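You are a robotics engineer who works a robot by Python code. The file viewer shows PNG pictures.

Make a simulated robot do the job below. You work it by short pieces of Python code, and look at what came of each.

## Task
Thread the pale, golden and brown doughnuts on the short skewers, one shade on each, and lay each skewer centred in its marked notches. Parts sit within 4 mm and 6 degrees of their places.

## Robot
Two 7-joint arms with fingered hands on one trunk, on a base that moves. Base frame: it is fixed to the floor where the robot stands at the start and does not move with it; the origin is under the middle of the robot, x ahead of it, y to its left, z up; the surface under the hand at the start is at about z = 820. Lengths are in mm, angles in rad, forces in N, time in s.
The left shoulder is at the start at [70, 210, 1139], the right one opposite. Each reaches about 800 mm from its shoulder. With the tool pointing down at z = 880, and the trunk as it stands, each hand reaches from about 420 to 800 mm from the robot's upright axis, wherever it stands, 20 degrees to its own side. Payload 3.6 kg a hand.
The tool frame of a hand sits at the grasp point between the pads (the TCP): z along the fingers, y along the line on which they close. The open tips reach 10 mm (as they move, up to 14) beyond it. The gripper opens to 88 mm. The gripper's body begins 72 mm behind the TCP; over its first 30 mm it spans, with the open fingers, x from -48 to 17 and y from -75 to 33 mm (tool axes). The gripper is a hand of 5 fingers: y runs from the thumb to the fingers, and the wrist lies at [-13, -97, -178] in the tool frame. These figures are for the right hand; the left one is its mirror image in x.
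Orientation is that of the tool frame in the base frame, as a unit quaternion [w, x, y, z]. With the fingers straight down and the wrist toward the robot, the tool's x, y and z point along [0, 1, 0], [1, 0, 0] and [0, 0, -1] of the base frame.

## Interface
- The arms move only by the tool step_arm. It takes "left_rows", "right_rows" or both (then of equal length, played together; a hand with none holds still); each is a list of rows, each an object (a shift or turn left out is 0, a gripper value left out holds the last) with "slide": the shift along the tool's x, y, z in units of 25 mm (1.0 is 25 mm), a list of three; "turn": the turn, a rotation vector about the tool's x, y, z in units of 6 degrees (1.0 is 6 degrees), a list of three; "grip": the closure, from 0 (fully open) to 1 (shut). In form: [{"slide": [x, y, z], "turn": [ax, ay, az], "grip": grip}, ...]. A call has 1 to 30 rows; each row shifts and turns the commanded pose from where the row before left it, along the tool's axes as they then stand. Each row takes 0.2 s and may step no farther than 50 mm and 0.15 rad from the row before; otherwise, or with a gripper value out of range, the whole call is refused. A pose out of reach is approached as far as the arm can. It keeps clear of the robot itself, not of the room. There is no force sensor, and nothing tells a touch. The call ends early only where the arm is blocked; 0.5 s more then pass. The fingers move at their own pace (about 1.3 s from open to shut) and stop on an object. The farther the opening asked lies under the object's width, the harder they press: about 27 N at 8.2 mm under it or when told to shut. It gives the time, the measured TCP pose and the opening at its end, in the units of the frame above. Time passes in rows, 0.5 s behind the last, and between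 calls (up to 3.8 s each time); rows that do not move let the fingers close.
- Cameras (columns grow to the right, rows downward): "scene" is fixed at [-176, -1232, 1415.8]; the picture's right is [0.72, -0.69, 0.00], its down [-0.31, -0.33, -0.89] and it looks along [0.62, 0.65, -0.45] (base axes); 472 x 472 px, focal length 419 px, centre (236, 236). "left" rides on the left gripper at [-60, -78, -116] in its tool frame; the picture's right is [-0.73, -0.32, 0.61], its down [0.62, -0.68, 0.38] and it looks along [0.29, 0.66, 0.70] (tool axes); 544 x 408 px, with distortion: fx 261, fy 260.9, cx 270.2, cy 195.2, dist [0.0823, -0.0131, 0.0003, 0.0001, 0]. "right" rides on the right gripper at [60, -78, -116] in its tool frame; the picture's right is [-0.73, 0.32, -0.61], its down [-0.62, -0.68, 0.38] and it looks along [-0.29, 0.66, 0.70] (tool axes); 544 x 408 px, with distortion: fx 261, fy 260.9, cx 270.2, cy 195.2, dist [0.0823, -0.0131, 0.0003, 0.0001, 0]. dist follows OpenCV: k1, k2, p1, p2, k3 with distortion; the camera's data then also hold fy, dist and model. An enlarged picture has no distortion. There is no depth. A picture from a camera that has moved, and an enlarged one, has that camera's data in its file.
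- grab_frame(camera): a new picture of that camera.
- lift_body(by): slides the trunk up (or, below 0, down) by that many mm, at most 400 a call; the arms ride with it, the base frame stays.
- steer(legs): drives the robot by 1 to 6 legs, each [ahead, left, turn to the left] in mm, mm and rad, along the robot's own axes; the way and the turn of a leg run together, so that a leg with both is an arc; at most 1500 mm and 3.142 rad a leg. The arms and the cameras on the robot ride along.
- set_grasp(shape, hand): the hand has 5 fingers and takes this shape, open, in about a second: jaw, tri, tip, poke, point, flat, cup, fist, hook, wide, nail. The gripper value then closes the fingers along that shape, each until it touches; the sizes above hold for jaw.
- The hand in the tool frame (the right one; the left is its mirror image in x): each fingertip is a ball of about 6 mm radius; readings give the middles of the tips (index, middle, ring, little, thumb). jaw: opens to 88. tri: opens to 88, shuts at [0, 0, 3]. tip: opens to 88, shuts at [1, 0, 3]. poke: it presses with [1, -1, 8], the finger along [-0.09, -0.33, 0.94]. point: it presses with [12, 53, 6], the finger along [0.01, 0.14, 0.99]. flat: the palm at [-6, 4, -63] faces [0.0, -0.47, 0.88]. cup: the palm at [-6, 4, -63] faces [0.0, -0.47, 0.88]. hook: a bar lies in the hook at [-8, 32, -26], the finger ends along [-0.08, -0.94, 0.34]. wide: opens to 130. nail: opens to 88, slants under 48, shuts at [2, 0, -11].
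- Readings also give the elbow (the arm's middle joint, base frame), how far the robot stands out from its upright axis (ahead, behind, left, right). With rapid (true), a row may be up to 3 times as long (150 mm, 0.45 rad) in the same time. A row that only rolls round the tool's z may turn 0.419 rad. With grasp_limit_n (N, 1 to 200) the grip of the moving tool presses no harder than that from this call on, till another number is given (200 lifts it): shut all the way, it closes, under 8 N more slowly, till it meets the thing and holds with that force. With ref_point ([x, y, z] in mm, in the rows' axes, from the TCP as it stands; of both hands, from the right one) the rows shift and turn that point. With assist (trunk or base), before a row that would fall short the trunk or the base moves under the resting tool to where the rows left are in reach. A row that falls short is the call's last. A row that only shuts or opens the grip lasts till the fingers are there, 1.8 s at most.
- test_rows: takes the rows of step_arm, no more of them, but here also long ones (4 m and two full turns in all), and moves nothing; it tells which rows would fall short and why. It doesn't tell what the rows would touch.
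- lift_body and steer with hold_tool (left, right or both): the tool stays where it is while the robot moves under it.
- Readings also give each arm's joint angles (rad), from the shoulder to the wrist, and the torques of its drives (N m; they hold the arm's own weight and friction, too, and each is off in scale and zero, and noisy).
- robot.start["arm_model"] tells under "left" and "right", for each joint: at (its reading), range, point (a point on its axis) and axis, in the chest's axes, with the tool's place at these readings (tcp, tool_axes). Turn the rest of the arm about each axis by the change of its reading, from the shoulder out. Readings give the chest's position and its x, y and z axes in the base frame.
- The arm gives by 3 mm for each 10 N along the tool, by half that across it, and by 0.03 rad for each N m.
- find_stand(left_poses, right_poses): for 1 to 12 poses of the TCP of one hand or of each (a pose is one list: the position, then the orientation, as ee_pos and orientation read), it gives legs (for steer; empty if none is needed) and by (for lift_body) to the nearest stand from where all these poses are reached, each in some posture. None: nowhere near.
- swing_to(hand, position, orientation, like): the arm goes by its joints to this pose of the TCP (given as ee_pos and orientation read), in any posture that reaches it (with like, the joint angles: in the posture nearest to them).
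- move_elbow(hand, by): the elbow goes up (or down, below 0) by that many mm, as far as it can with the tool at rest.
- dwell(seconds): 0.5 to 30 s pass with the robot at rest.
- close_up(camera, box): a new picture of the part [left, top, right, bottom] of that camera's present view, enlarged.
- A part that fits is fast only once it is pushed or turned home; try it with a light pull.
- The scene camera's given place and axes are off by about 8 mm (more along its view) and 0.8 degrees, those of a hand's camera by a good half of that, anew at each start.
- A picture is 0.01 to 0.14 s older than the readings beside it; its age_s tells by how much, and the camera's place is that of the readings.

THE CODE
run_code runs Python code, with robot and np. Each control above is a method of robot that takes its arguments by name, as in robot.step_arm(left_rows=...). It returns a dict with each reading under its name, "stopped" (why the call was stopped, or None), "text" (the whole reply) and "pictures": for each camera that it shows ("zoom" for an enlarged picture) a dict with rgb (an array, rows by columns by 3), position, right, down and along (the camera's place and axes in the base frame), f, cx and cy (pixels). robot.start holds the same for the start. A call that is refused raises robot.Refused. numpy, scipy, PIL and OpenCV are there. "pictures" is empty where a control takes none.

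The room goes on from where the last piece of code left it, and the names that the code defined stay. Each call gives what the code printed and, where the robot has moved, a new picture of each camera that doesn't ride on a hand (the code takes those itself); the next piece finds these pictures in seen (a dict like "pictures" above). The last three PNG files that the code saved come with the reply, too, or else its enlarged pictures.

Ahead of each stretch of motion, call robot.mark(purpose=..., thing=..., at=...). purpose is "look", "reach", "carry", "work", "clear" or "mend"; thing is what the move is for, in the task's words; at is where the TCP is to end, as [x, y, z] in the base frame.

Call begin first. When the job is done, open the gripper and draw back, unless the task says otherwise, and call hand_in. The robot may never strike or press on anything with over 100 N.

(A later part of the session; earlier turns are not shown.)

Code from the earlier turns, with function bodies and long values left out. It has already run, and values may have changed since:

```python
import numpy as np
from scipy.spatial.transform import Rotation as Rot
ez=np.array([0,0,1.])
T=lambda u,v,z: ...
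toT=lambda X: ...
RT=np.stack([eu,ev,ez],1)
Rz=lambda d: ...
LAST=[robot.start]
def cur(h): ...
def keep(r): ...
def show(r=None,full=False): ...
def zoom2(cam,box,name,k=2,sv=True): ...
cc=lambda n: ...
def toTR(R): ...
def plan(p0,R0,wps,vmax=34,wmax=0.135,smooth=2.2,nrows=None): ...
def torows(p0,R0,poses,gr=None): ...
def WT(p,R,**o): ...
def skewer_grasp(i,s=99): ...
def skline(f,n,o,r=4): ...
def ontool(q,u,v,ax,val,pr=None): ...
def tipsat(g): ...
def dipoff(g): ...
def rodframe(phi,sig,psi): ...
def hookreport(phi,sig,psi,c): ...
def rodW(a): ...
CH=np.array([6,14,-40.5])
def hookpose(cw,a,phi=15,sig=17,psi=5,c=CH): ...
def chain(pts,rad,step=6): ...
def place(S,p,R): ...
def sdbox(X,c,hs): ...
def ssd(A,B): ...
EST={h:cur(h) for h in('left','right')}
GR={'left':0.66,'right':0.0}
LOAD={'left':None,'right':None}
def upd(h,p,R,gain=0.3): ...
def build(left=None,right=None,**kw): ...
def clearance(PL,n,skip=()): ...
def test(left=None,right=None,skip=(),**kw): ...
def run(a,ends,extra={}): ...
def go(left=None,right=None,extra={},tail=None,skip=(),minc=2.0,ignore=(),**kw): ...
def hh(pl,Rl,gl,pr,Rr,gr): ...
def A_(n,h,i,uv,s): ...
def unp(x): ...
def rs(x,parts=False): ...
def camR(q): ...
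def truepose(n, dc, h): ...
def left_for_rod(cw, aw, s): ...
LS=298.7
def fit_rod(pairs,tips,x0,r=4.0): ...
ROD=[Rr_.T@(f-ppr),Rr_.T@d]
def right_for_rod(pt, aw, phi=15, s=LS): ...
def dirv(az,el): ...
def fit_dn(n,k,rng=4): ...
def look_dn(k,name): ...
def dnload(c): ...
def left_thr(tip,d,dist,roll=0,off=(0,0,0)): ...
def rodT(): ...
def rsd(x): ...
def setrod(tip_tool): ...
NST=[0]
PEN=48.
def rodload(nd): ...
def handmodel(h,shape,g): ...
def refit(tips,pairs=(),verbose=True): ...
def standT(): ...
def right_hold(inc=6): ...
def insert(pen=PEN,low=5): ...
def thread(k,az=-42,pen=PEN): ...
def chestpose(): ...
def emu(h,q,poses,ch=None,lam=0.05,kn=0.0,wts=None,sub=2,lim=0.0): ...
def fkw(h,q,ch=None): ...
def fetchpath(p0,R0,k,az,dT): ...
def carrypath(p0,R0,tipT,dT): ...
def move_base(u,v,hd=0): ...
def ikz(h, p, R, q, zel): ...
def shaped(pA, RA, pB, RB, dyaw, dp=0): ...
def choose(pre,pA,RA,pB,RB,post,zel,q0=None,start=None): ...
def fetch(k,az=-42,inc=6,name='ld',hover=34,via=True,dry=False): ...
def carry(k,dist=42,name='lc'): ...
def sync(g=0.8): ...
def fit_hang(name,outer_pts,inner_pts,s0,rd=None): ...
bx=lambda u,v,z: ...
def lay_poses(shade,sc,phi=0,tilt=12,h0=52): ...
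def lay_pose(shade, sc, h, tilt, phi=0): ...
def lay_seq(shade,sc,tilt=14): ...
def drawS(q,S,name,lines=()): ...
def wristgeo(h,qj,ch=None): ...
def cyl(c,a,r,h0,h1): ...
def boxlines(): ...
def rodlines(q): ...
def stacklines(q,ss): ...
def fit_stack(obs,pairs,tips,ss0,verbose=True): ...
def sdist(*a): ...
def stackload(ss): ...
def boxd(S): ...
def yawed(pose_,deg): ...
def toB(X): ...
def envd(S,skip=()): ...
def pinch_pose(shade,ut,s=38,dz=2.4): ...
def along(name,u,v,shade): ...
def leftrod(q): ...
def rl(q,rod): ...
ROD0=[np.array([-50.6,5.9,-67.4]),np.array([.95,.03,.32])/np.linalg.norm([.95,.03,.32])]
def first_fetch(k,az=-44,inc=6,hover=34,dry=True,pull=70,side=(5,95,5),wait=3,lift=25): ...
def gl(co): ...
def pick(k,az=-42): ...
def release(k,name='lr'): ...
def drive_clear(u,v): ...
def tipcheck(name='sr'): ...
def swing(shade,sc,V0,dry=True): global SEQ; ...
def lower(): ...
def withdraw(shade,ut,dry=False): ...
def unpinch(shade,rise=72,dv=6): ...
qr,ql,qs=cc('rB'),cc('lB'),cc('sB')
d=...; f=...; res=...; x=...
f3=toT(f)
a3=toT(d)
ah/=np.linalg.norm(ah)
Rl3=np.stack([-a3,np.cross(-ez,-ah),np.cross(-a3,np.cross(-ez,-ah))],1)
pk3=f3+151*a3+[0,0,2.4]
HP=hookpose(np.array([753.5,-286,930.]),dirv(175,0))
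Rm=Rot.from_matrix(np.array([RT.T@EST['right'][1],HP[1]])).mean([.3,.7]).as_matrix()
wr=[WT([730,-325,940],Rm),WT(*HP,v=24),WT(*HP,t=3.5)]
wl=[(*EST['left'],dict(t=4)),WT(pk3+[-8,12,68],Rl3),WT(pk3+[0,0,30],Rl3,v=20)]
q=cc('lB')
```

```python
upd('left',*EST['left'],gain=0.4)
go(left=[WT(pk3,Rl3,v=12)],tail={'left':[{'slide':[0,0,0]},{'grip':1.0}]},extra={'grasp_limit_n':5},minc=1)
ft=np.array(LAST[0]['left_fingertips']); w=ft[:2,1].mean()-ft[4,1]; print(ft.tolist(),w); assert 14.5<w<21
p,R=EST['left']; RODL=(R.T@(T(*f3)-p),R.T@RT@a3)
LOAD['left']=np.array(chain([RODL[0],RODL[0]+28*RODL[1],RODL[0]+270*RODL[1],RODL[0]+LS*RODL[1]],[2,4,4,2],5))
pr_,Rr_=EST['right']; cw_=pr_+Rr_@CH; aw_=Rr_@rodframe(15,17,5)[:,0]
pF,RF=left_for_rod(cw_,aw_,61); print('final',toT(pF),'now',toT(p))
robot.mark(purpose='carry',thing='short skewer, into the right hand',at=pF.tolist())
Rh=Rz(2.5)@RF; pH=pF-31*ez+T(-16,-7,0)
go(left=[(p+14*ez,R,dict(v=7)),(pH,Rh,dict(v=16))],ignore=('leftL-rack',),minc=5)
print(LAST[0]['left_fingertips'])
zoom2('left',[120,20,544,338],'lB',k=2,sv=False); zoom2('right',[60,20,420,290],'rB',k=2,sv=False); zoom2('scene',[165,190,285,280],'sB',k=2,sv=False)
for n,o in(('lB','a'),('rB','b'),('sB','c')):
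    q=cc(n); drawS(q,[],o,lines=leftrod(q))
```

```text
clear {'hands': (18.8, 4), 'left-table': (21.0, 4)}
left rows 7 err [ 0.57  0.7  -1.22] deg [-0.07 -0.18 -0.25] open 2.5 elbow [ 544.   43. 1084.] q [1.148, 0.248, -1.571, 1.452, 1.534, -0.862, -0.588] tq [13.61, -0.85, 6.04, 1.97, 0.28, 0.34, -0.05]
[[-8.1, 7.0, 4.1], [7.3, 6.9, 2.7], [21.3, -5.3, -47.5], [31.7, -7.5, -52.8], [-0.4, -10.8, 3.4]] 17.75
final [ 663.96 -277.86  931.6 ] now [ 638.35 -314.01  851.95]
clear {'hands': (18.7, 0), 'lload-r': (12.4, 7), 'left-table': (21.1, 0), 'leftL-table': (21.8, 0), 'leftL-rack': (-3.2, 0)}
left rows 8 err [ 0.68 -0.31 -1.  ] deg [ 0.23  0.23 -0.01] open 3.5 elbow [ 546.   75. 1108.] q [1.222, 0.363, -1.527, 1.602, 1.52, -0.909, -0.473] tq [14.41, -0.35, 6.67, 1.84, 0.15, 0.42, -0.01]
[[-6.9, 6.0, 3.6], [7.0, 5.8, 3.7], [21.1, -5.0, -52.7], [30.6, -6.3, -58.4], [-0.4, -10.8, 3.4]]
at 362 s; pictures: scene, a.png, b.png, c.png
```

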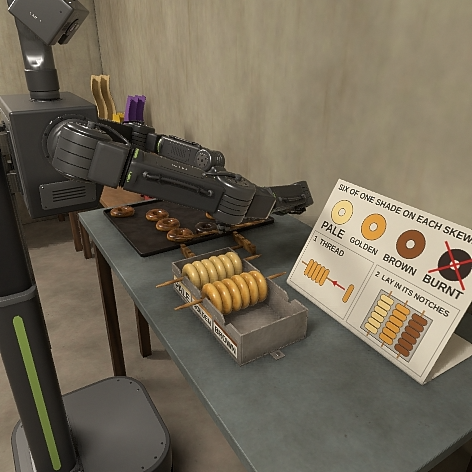

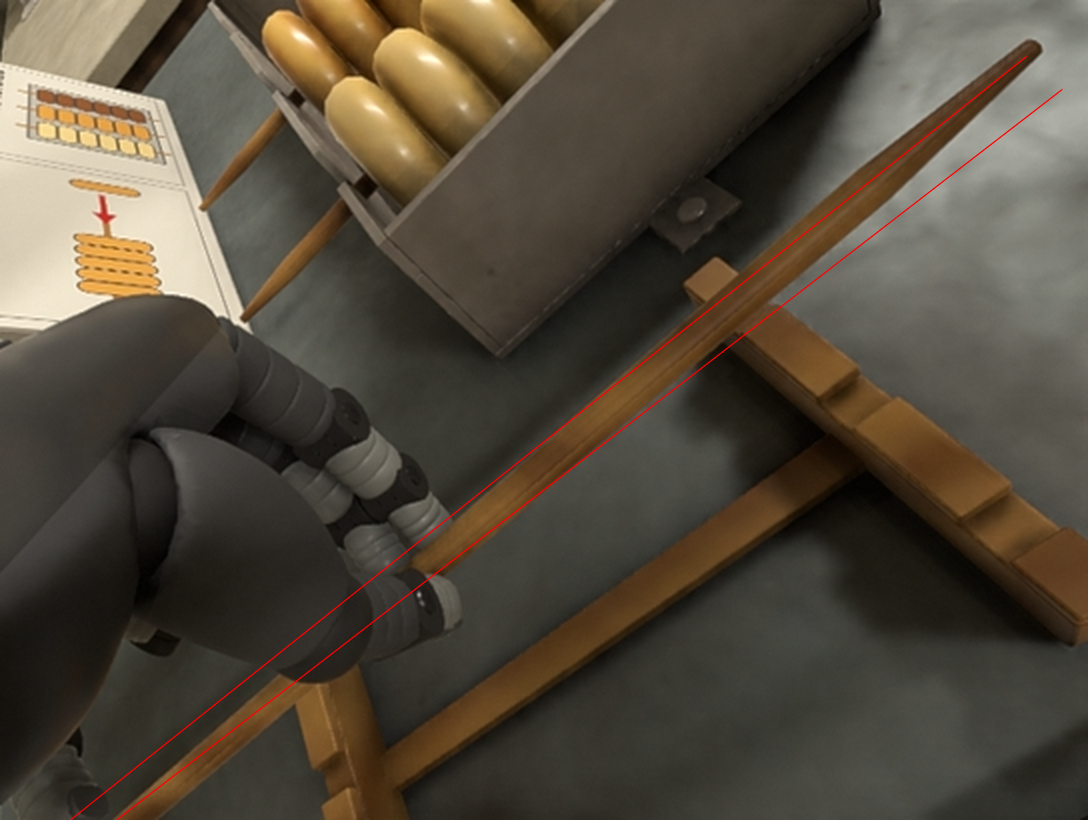

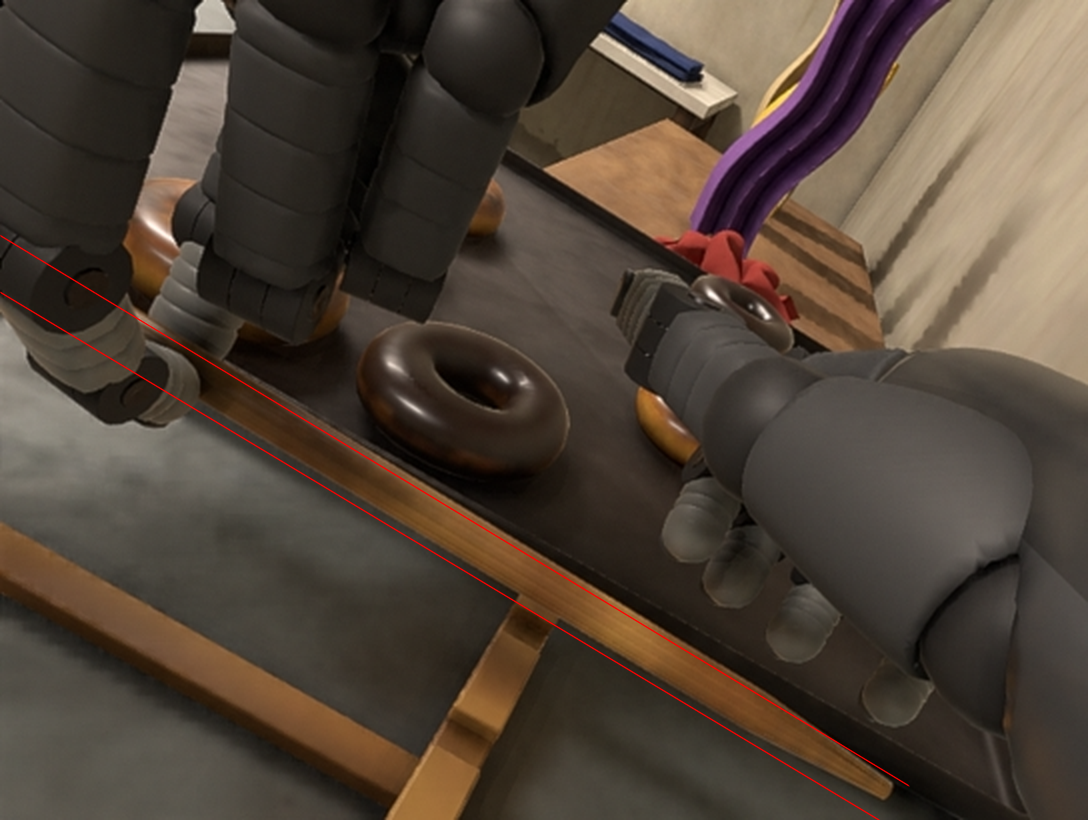

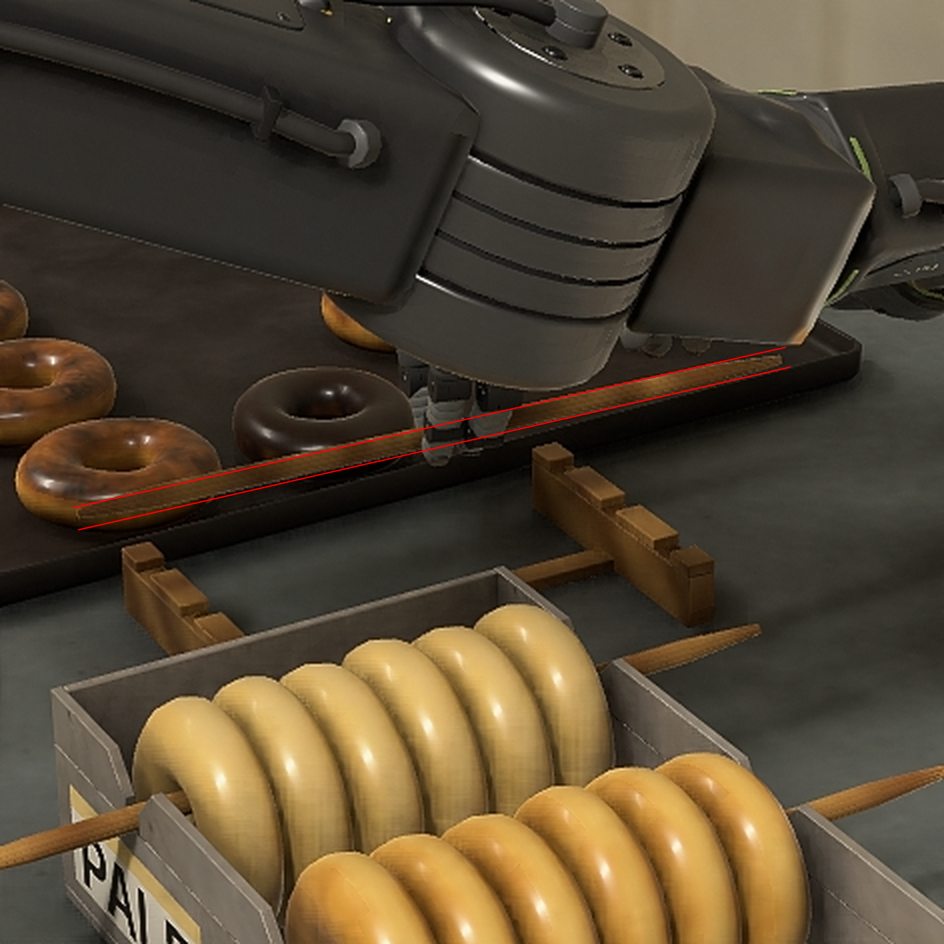

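```python
qr,ql,qs=cc('rB'),cc('lB'),cc('sB'); pl,Rl_=cur('left')
x,(f,d),res=fit_rod([(qr,(610,599),(587,636)),(qr,(440,492),(417,530)),(ql,(800,220),(825,251)),(ql,(560,432),(583,460)),(ql,(200,743),(218,767)),(qs,(290,455),(295,478))],[(qr,889,791,0),(qs,781,360,0),(ql,1035,46,LS),(qs,78,515,LS)],[*toT(pl+Rl_@RODL[0]),177,0]); print(x,res.round(1))
RODL=(Rl_.T@(f-pl),Rl_.T@d); print(RODL,RODL[0]+151*RODL[1]); assert np.abs(res).max()<3.5
LOAD['left']=np.array(chain([RODL[0],RODL[0]+28*RODL[1],RODL[0]+270*RODL[1],RODL[0]+LS*RODL[1]],[2,4,4,2],5))
for h in('left','right'): upd(h,*EST[h],gain=0.4)
pr_,Rr_=EST['right']; cw_=pr_+Rr_@CH; aw_=Rr_@rodframe(15,17,5)[:,0]
pF,RF=left_for_rod(cw_,aw_,61); print('final',toT(pF),'now',toT(EST['left'][0]),np.degrees(Rot.from_matrix(RF@EST['left'][1].T).as_rotvec())@RT)
go(left=[(pF-14*ez+T(-4,-3,0),RF,dict(v=10,w=.03)),(pF,RF,dict(v=7))],minc=1)
zoom2('left',[120,130,490,408],'lB',k=2,sv=False); zoom2('right',[60,20,420,290],'rB',k=2,sv=False)
for n,o in(('lB','a'),('rB','b')):
    q=cc(n); drawS(q,[],o,lines=leftrod(q))
pl,Rl_=cur('left'); pr_,Rr_=cur('right'); print('rod in right',Rr_.T@(pl+Rl_@(RODL[0]+61*RODL[1])-pr_),Rr_.T@Rl_@RODL[1],CH)
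```

```text
[ 799.93 -285.3   893.16  179.24    1.55] [ 0.2 -0.2 -0.9 -0.3  0.7 -1.2 -0.6 -0.8 -1.  -0.5  0.3  0.9 -0.1 -0.8 -0.9 -0.6 -0.2 -1.2 -0.1  1.7 -0.8 -0.7  0.7  0.4]
(array([151.15,  -6.83,   6.09]), array([-1.  ,  0.03, -0.02])) [ 0.28 -1.88  2.37]
final [ 663.3  -279.83  931.51] now [ 648.35 -285.04  900.02] [-0.13 -1.53 -4.36]
clear {'hands': (17.4, 4), 'lload-r': (3.0, 7)}
left rows 8 err [ 0.53  0.12 -0.81] deg [-0.1   0.11 -0.04] open 2.7 elbow [ 552.   80. 1124.] q [1.283, 0.365, -1.494, 1.571, 1.632, -0.972, -0.604] tq [14.6, -0.16, 6.42, 1.33, 0.31, 0.46, -0.05]
rod in right [  5.3   13.87 -40.25] [0.95 0.08 0.29] [  6.   14.  -40.5]
at 364 s; pictures: scene, a.png, b.png
```

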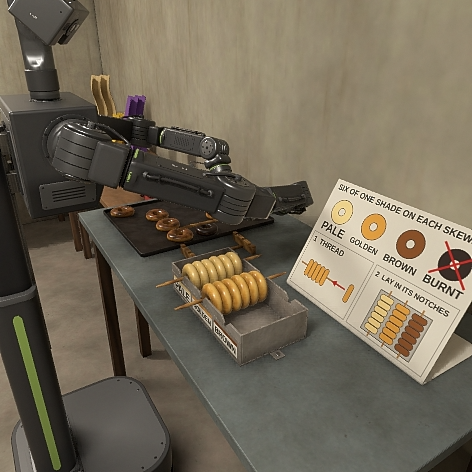

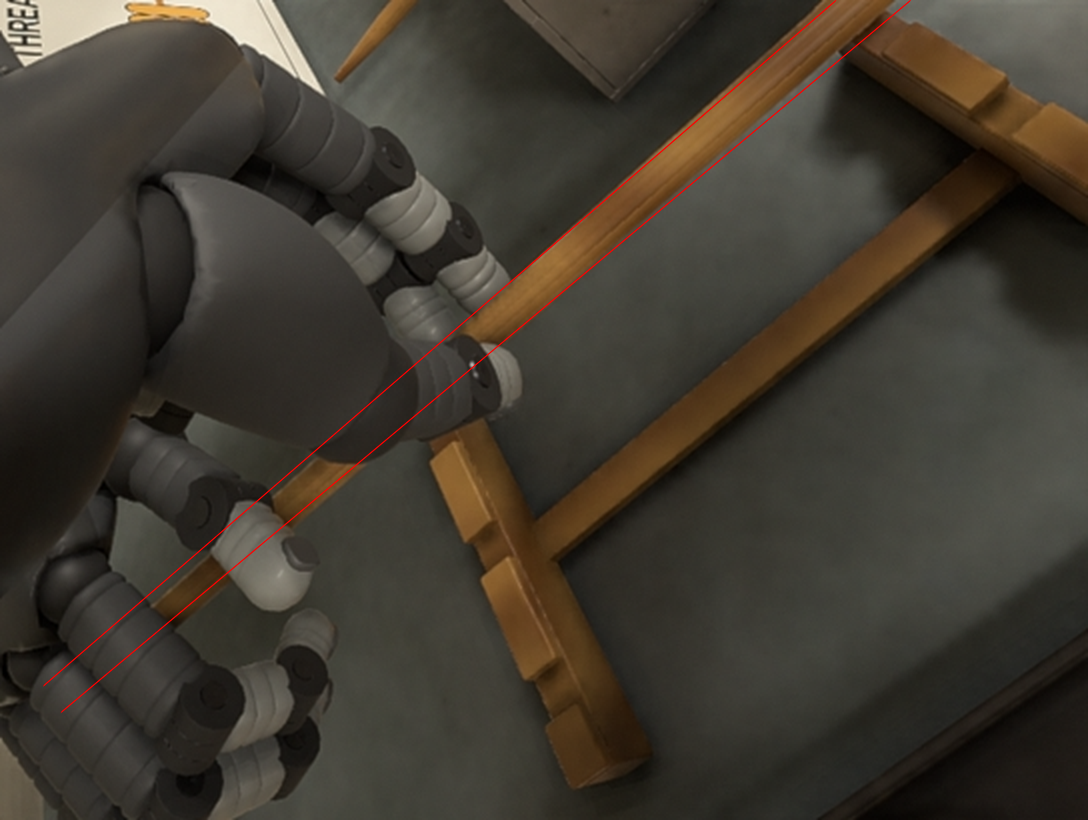

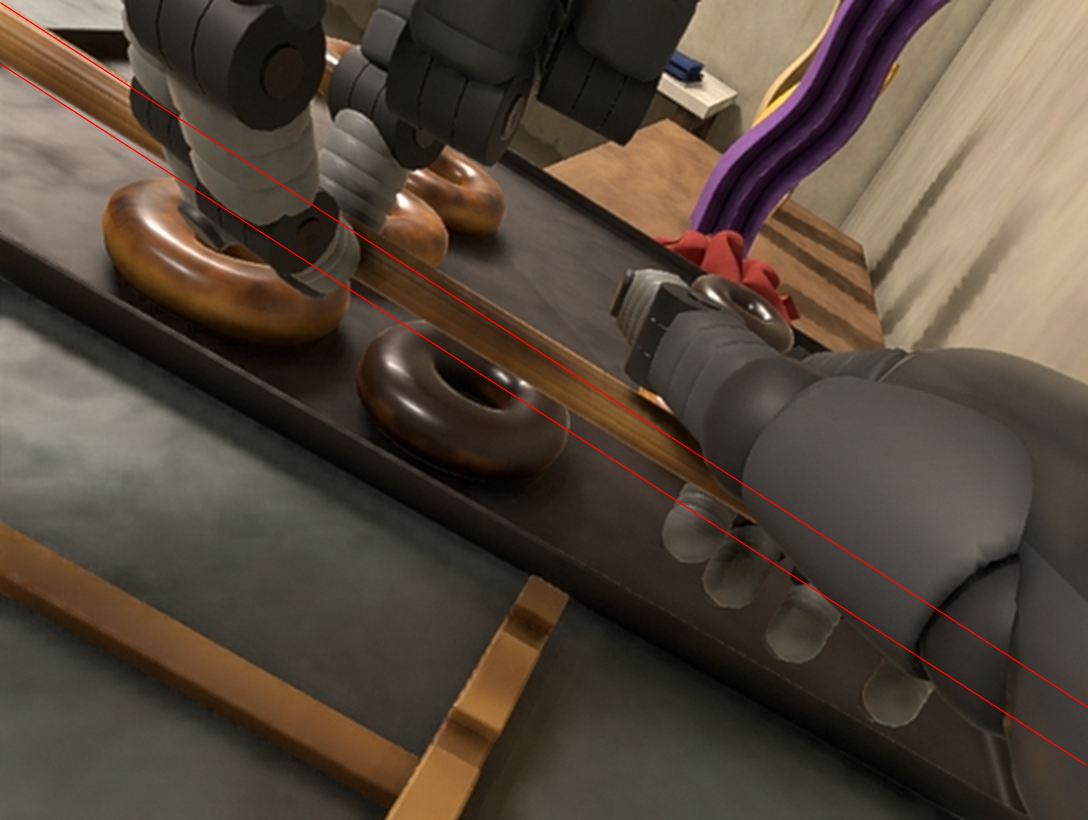

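```python
robot.mark(purpose='reach',thing='short skewer, taken over by the right hand',at=EST['right'][0].tolist())
run({'right_rows':[{'grip':1.0}]},{'right':EST['right']},{'grasp_limit_n':200})
print(LAST[0]['right_fingertips'],LAST[0]['left_fingertips'])
zoom2('left',[120,130,490,408],'lB',k=1); zoom2('right',[160,80,400,260],'rB',k=2)
```

```text
right rows 1 err [ 0.07 -0.01 -0.53] deg [-0.01 -0.06 -0.09] open 18.6 elbow [ 537. -517. 1091.] q [1.155, 0.387, -1.356, 0.799, 2.262, -1.323, -1.372] tq [15.72, 0.42, 4.82, 1.42, 0.6, -0.07, 0.06]
[[5.8, 8.7, -28.8], [-8.6, 9.9, -26.8], [-22.6, 7.8, -29.3], [-36.9, 2.8, -40.4], [41.1, 40.3, -34.8]] [[-6.9, 6.0, 3.6], [7.0, 5.8, 3.7], [21.1, -5.0, -52.7], [31.1, -4.4, -58.7], [-0.4, -10.8, 3.4]]
at 365 s; pictures: scene, lB.png, rB.png
```

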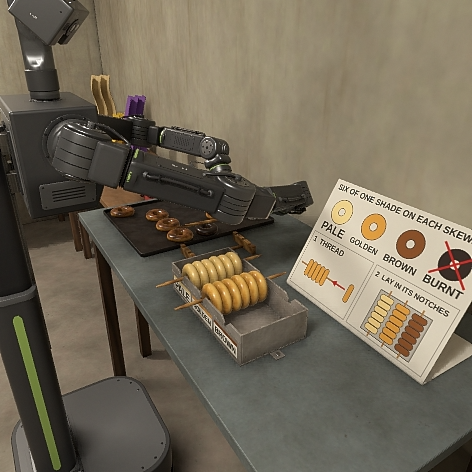

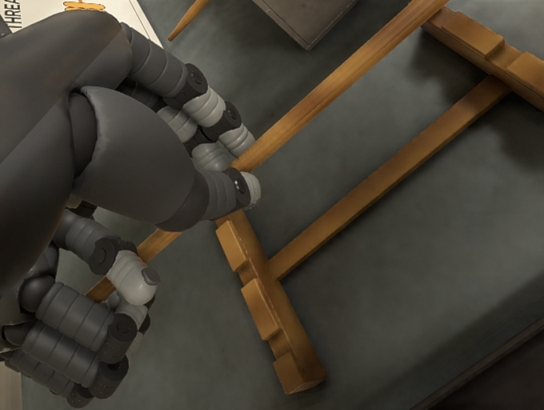

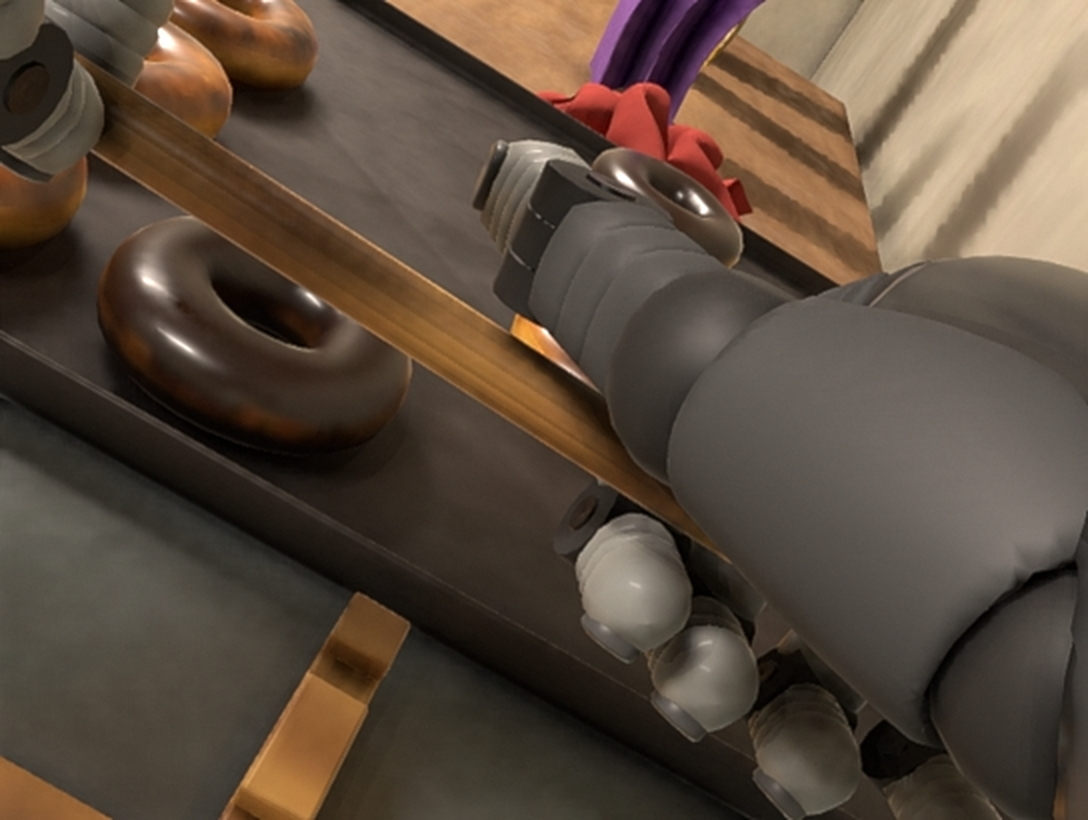

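```python
r=keep(robot.dwell(seconds=0.5)); print(r['right_opening'],r['right_fingertips'],r['left_fingertips'])
zoom2('left',[120,130,490,408],'lB',k=1); zoom2('right',[160,80,400,260],'rB',k=2)
```

```text
2.5 [[6.5, 2.1, -42.6], [-8.1, 1.5, -40.5], [-23.1, -1.1, -44.9], [-37.4, -1.7, -51.5], [41.1, 40.3, -34.8]] [[-6.8, 6.0, 2.8], [7.0, 5.8, 3.7], [21.1, -5.0, -52.7], [31.1, -4.4, -58.7], [0.6, -11.3, 3.5]]
at 365 s; pictures: scene, lB.png, rB.png
```

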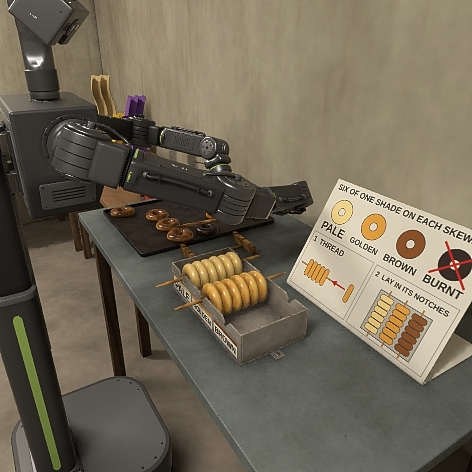

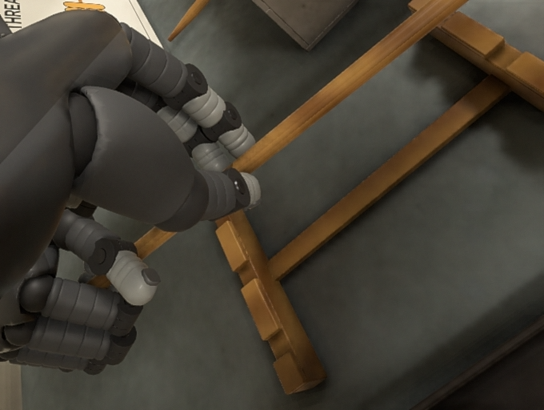

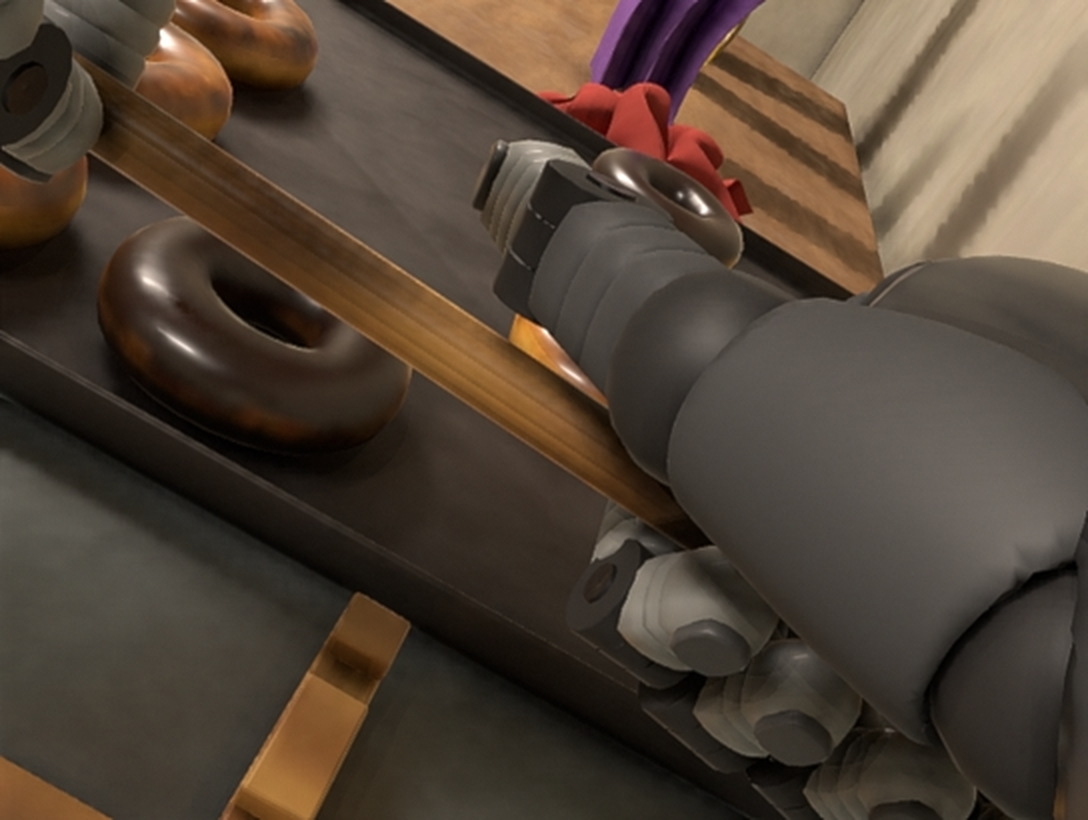

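```python
r=keep(robot.dwell(seconds=1.0)); print(r['time_s'],r['right_opening'],r['right_fingertips'],r['left_fingertips'])
zoom2('left',[120,130,490,408],'lB',k=1); zoom2('right',[160,80,400,260],'rB',k=2)
```

```text
366.3 0.2 [[6.0, 2.7, -48.5], [-8.7, 2.4, -47.3], [-23.1, -0.4, -49.0], [-37.0, -1.5, -53.0], [33.5, 43.7, -36.9]] [[-8.2, 7.1, 4.4], [7.4, 6.5, 2.4], [21.1, -5.0, -52.7], [31.1, -4.4, -58.7], [-0.3, -10.5, 3.5]]
at 366 s; pictures: scene, lB.png, rB.png
```

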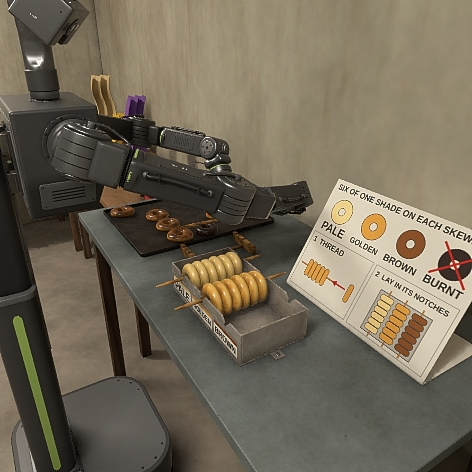

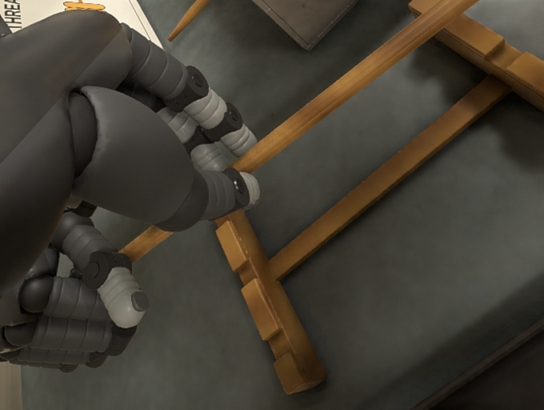

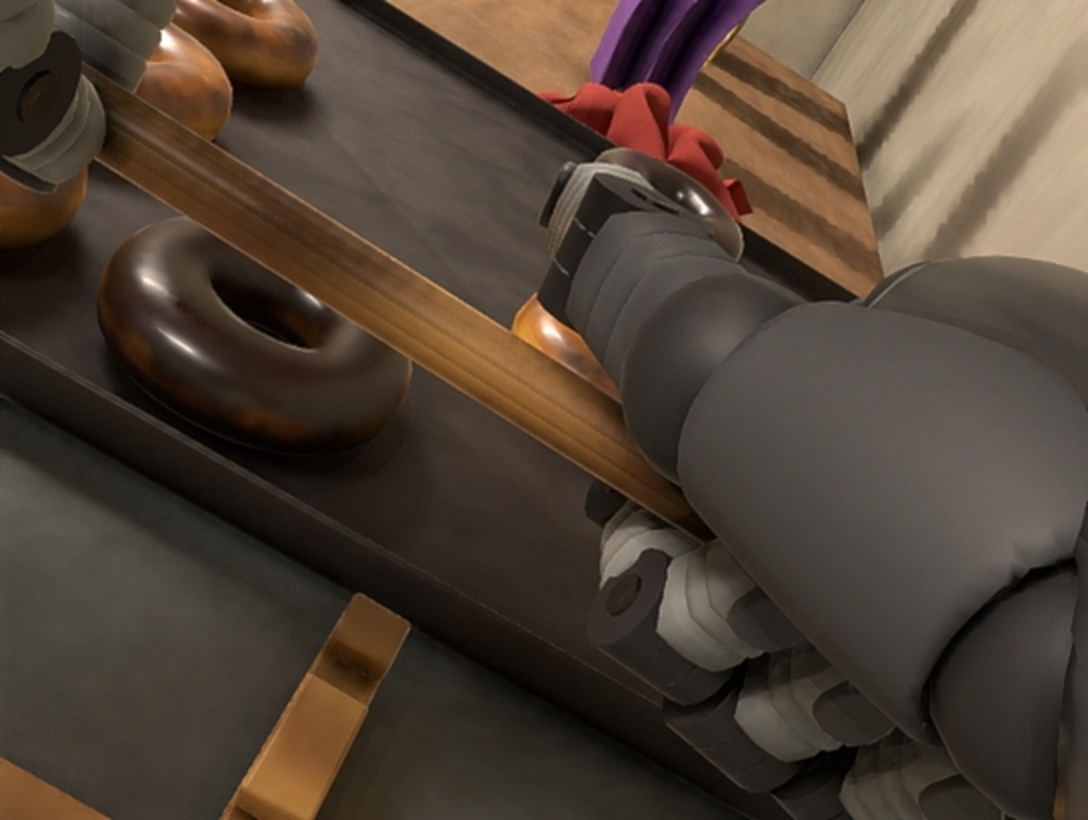

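```python
p,R=EST['left']; LOAD['left']=None; GR['left']=0.6
robot.mark(purpose='clear',thing='short skewer',at=(p+32*ez).tolist())
a,W,PL,n=build(left=[(p+32*ez+T(-4,0,0),R,dict(v=14))]); print(clearance(PL,n))
a['left_rows']=[{'slide':[0,0,0]},{'grip':0.6}]+a['left_rows']
run(a,{'left':W['left'][-1][:2]})
print(LAST[0]['right_fingertips'])
ROD[0],ROD[1]=ROD0[0].copy(),ROD0[1].copy(); NST[0]=0
zoom2('left',[120,60,544,378],'lB',k=2,sv=False); zoom2('right',[0,0,360,270],'rB',k=2,sv=False); zoom2('scene',[165,190,285,280],'sB',k=2,sv=False)
for n,o in(('lB','a'),('rB','b'),('sB','c')):
    q=cc(n); drawS(q,[],o,lines=rl(q,ROD))
```

```text
{'hands': (20.5, 0)}
left rows 7 err [ 1.23 -0.09  1.83] deg [-0.2   0.3  -0.03] open 34.1 elbow [ 555.   83. 1140.] q [1.333, 0.377, -1.463, 1.618, 1.651, -1.018, -0.552] tq [14.52, -0.87, 6.74, 1.0, 0.23, 0.4, -0.08]
[[6.3, 0.1, -54.8], [-8.2, -2.5, -57.2], [-22.7, -4.1, -59.7], [-36.9, -3.2, -59.1], [33.0, 43.5, -36.2]]
at 369 s; pictures: scene, a.png, b.png, c.png
```

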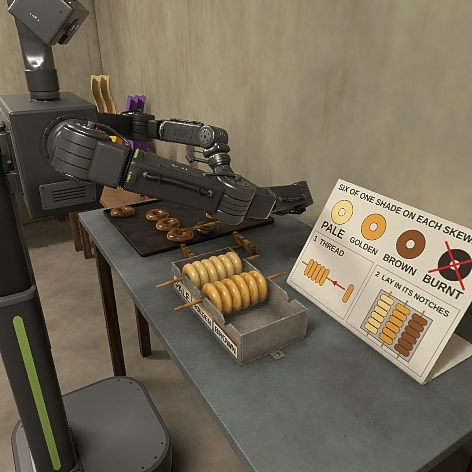

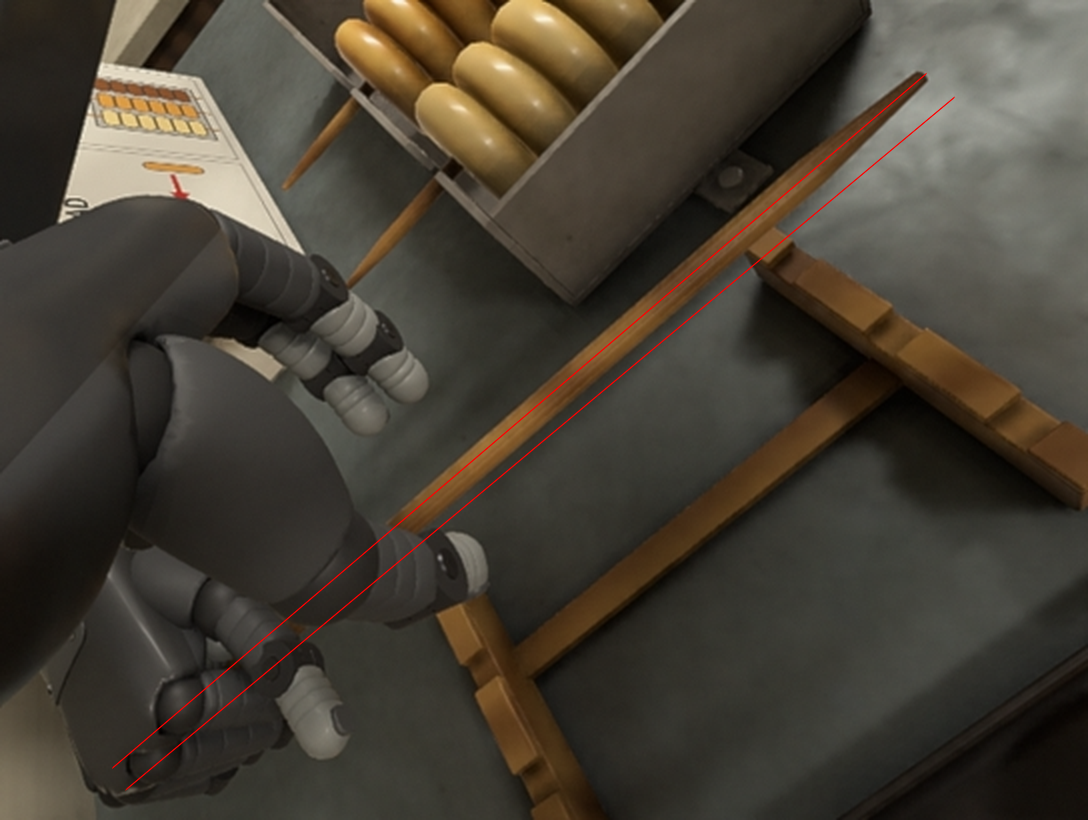

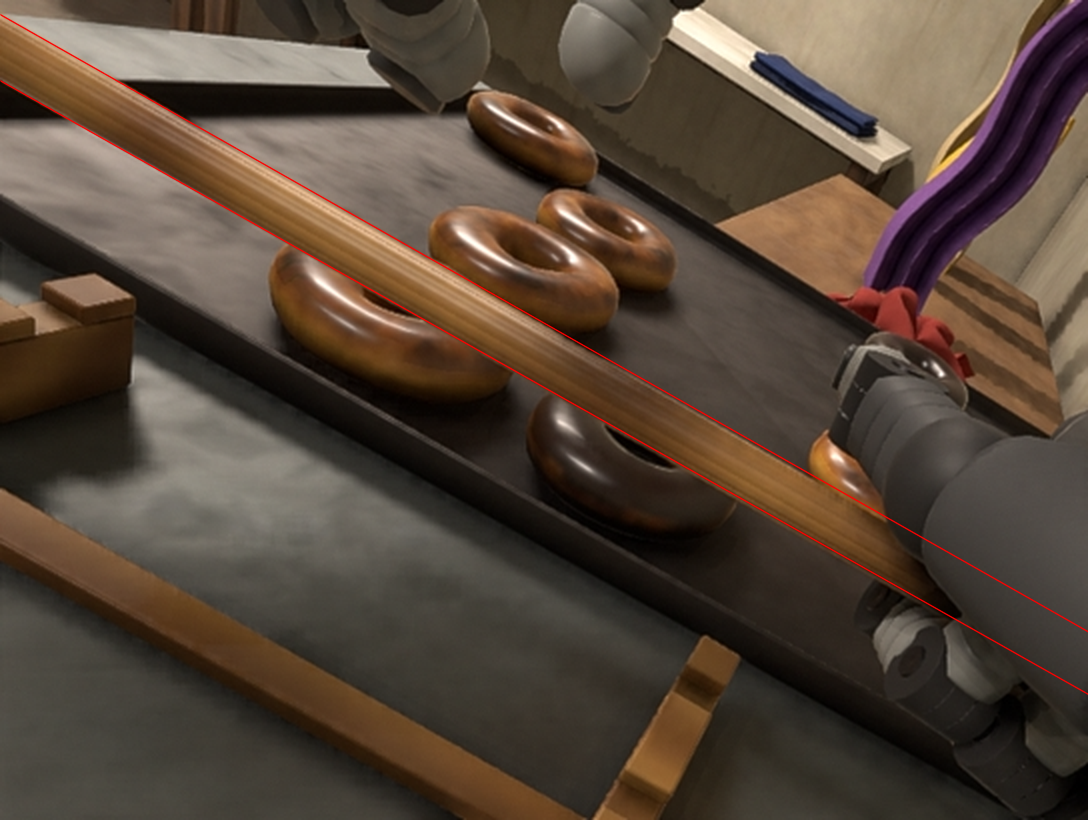

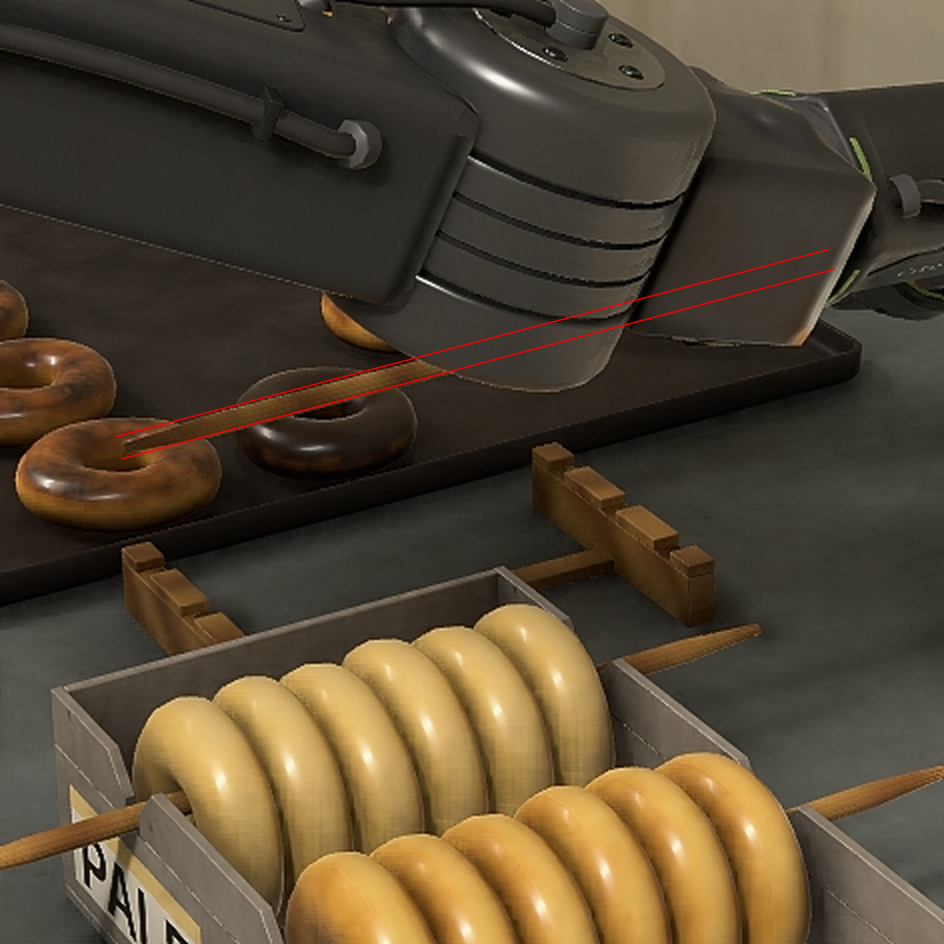

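```python
refit([('lB',923,76),('sB',124,449)],[('lB',(450,467),(470,492)),('rB',(700,410),(672,463))]); LOAD['right']=rodload(0)
first_fetch((4,2),wait=2.5); first_fetch((4,2),wait=2.5,pull=85,az=-42)
```

```text
tip moved (tool) [ 0.6  -3.66 -2.15] pivot [  8.15   7.35 -48.04] slant 18.2 yaw 1.0 s at pivot 62.1 res 0.43 tipT [ 517.11 -287.23  925.01] elev -2.3
via yaw 0 elbow z [1113, 1113] [ 1.21  0.53 -1.41  0.94  1.62 -0.78 -0.49]
rows 16 every row is in reach {'l-skewer': (20.4, 1), 'left-rim': (28.1, 15), 'right-sign': (16.2, 4)}
via yaw 0 elbow z [1114, 1114] [ 1.21  0.53 -1.42  0.97  1.59 -0.76 -0.42]
rows 16 every row is in reach {'l-skewer': (20.4, 1), 'left-rim': (27.9, 15), 'right-sign': (18.1, 4)}
at 369 s; pictures: scene
```

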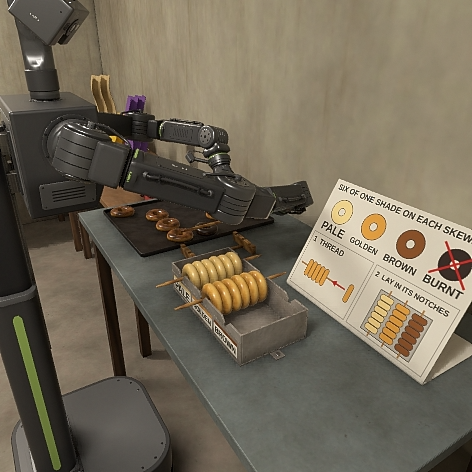

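```python
k=(4,2); first_fetch(k,wait=2.5,pull=85,az=-48,dry=False)
print(rodT()); tipcheck()
```

```text
via yaw 0 elbow z [1112, 1112] [ 1.21  0.51 -1.38  0.89  1.69 -0.81 -0.63]
clear {'l-skewer': (20.4, 1), 'left-rim': (28.7, 15), 'right-sign': (18.1, 4)}
left rows 16 err [-1.02  0.71  1.77] deg [ 0.05 -0.1   0.1 ] open 88.1 elbow [ 530.  124. 1112.] q [1.206, 0.515, -1.382, 0.911, 1.67, -0.815, -0.611] tq [16.48, 1.46, 5.17, 1.04, 0.24, 0.38, -0.04]
right rows 16 err [-0.65 -1.54  0.4 ] deg [-0.11  0.01  0.09] open 0.2 elbow [ 345. -718. 1177.] q [1.201, 1.358, -1.595, 1.909, 1.138, -0.236, 0.728] tq [8.79, 3.0, 6.56, 0.8, 0.01, 0.58, -0.01]
doughnut (4, 2) n 52 rms 0.95 seen-map [-1.29 -0.74  0.  ] rel to hand [ -0.27  -1.45 -35.77] est rel [  0.31  -0.21 -34.53]
(array([ 681.4 , -270.21, 1017.99]), array([-0.14,  0.98,  0.1 ]))
tip px [[180.58 240.12]]
at 374 s; pictures: scene, ld.png, sr.png
```

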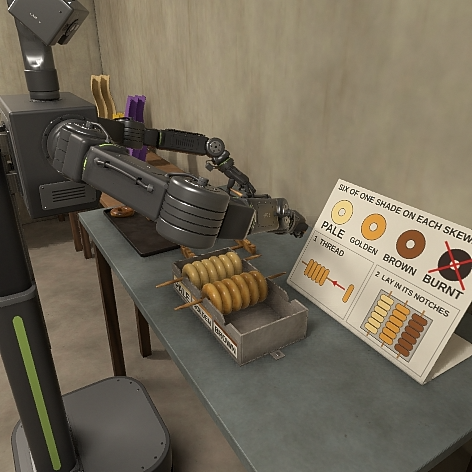

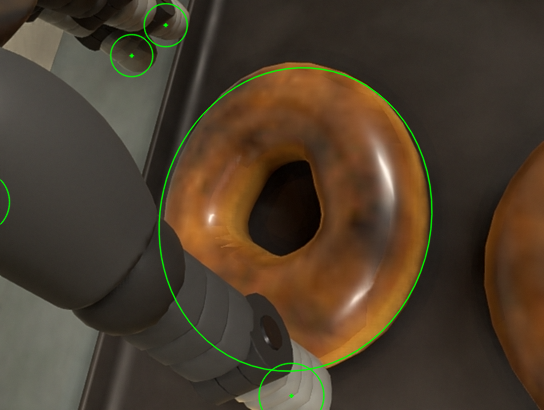

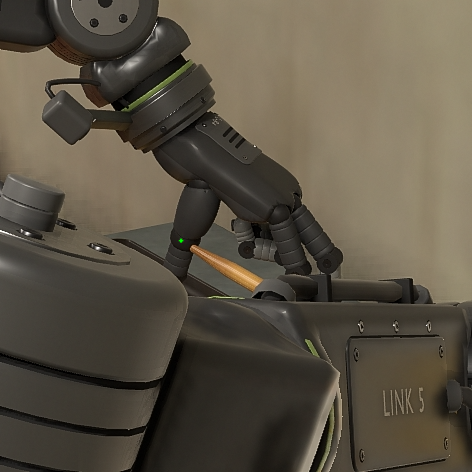

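```python
refit([('sr',192,248)]); LOAD['right']=rodload(0)
pick(k,-48); carry(k,dist=100)
tipcheck()
```

```text
tip moved (tool) [-2.51  5.8   6.85] pivot [  8.    7.8 -47.4] slant 19.8 yaw 2.4 s at pivot 62.1 res 0.0 tipT [ 688.86 -268.75 1012.6 ] elev 4.8
clear {'left-table': (7.3, 4), 'left-rim': (3.6, 4), 'left-tray': (4.9, 4), 'left-dn': (24.0, 4)}
left rows 7 err [ 0.54 -1.3   0.37] deg [ 0.15 -0.05  0.1 ] open 72.3 elbow [ 533.  108. 1092.] q [1.148, 0.456, -1.353, 0.799, 1.688, -0.784, -0.705] tq [15.22, 1.45, 4.73, 1.45, 0.26, 0.38, -0.06]
tips [[-8.6, 37.5, 3.9], [7.3, 38.8, 2.3], [0.5, -44.6, 2.1]] width 82.8
in hand [ 1.19 -3.25  1.98] 44 1.05
via yaw 0 elbow z [1083, 1072] [ 0.73  0.99 -1.23  2.09  2.4   0.25  0.15]
clear {'left-table': (8.4, 0), 'left-rim': (7.6, 0), 'left-tray': (6.0, 0), 'left-dn': (25.3, 0), 'leftL-table': (1.8, 0), 'leftL-rim': (10.1, 0), 'leftL-tray': (-0.6, 0), 'leftL-dn': (12.5, 0)}
left rows 20 err [-0.87 -0.97 -0.59] deg [0.04 0.02 0.23] open 70.9 elbow [ 401.  238. 1070.] q [0.71, 0.99, -1.213, 2.094, 2.405, 0.25, 0.129] tq [9.49, 3.43, 5.84, 2.78, -0.15, 0.24, -0.11]
tip px [[180.33 241.22]]
at 381 s; pictures: scene, lc.png, sr.png
```

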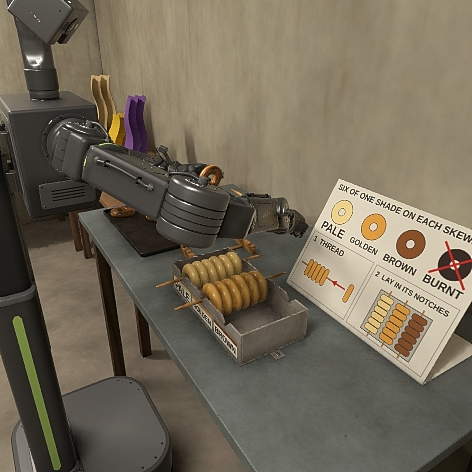

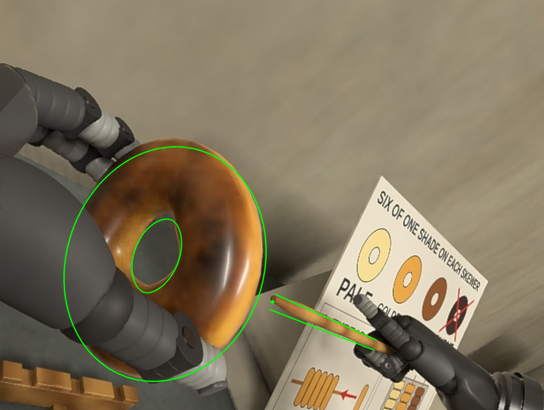

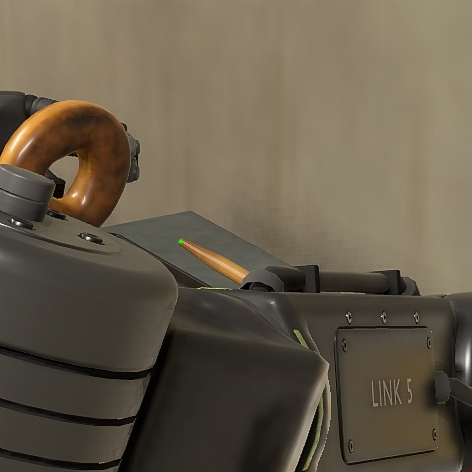

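```python
refit([('lc',271,299),('sr',180,241)]); LOAD['right']=rodload(0)
tipT,dT=rodT()
wl=[WT(*left_thr(tipT,dT,42),v=22),WT(*left_thr(tipT,dT,0),v=18),WT(*left_thr(tipT,dT,-20,off=(0,0,-1.5)),v=14),WT(*left_thr(tipT,dT,-PEN,off=(0,0,-5)),v=9)]
go(left=wl,ignore=('loads',))
zoom2('left',[200,100,500,340],'li',k=1); zoom2('right',[0,0,300,240],'rc',k=1)
```

```text
tip moved (tool) [ 0.45  0.23 -0.17] pivot [  8.13   7.81 -47.35] slant 19.7 yaw 2.4 s at pivot 61.9 res 0.23 tipT [ 688.94 -268.39 1012.99] elev 4.9
clear {'l-skewer': (13.8, 11), 'loads': (5.0, 11)}
left rows 12 err [-0.2  -0.26  0.21] deg [ 0.02 -0.01 -0.37] open 70.9 elbow [ 487.  128. 1033.] q [0.888, 0.541, -1.435, 1.881, 2.583, 0.499, -0.087] tq [12.09, -0.45, 5.84, 3.22, -0.33, 0.04, -0.09]
at 384 s; pictures: scene, li.png, rc.png
```

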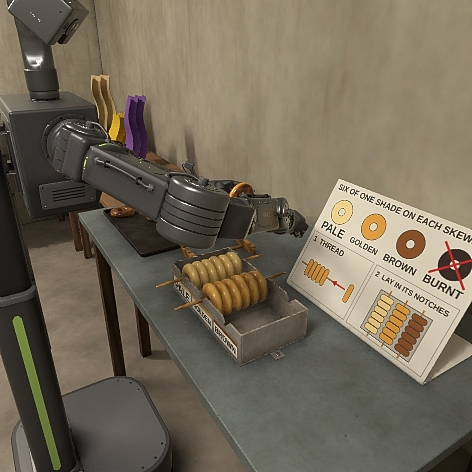

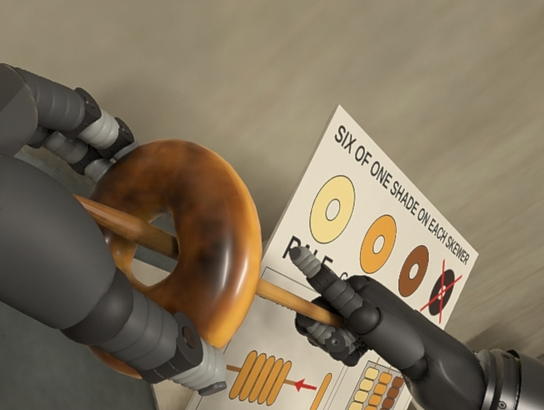

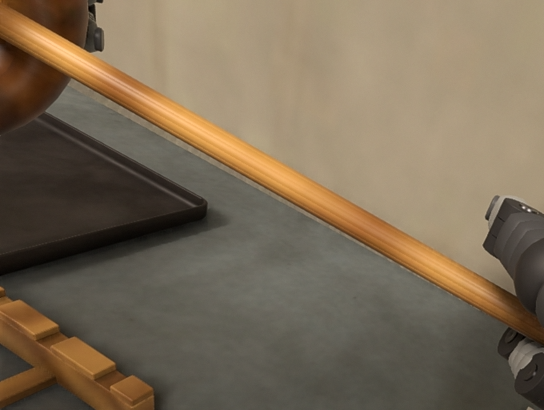

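```python
release(k)
```

```text
left rows 8 err [-0.12 -1.09 -0.06] deg [ 0.11  0.12 -0.26] open 82.2 elbow [ 449.  189. 1052.] q [0.836, 0.77, -1.375, 2.019, 2.534, 0.407, -0.023] tq [10.06, 2.24, 6.16, 3.29, -0.38, -0.06, -0.07]
[[7.4, -1.1, -55.4], [-8.2, -2.5, -57.2], [-22.4, -3.7, -62.8], [-37.6, -4.1, -62.7], [33.0, 43.5, -36.2]]
at 392 s; pictures: scene, lr.png, rr.png, sr.png
```

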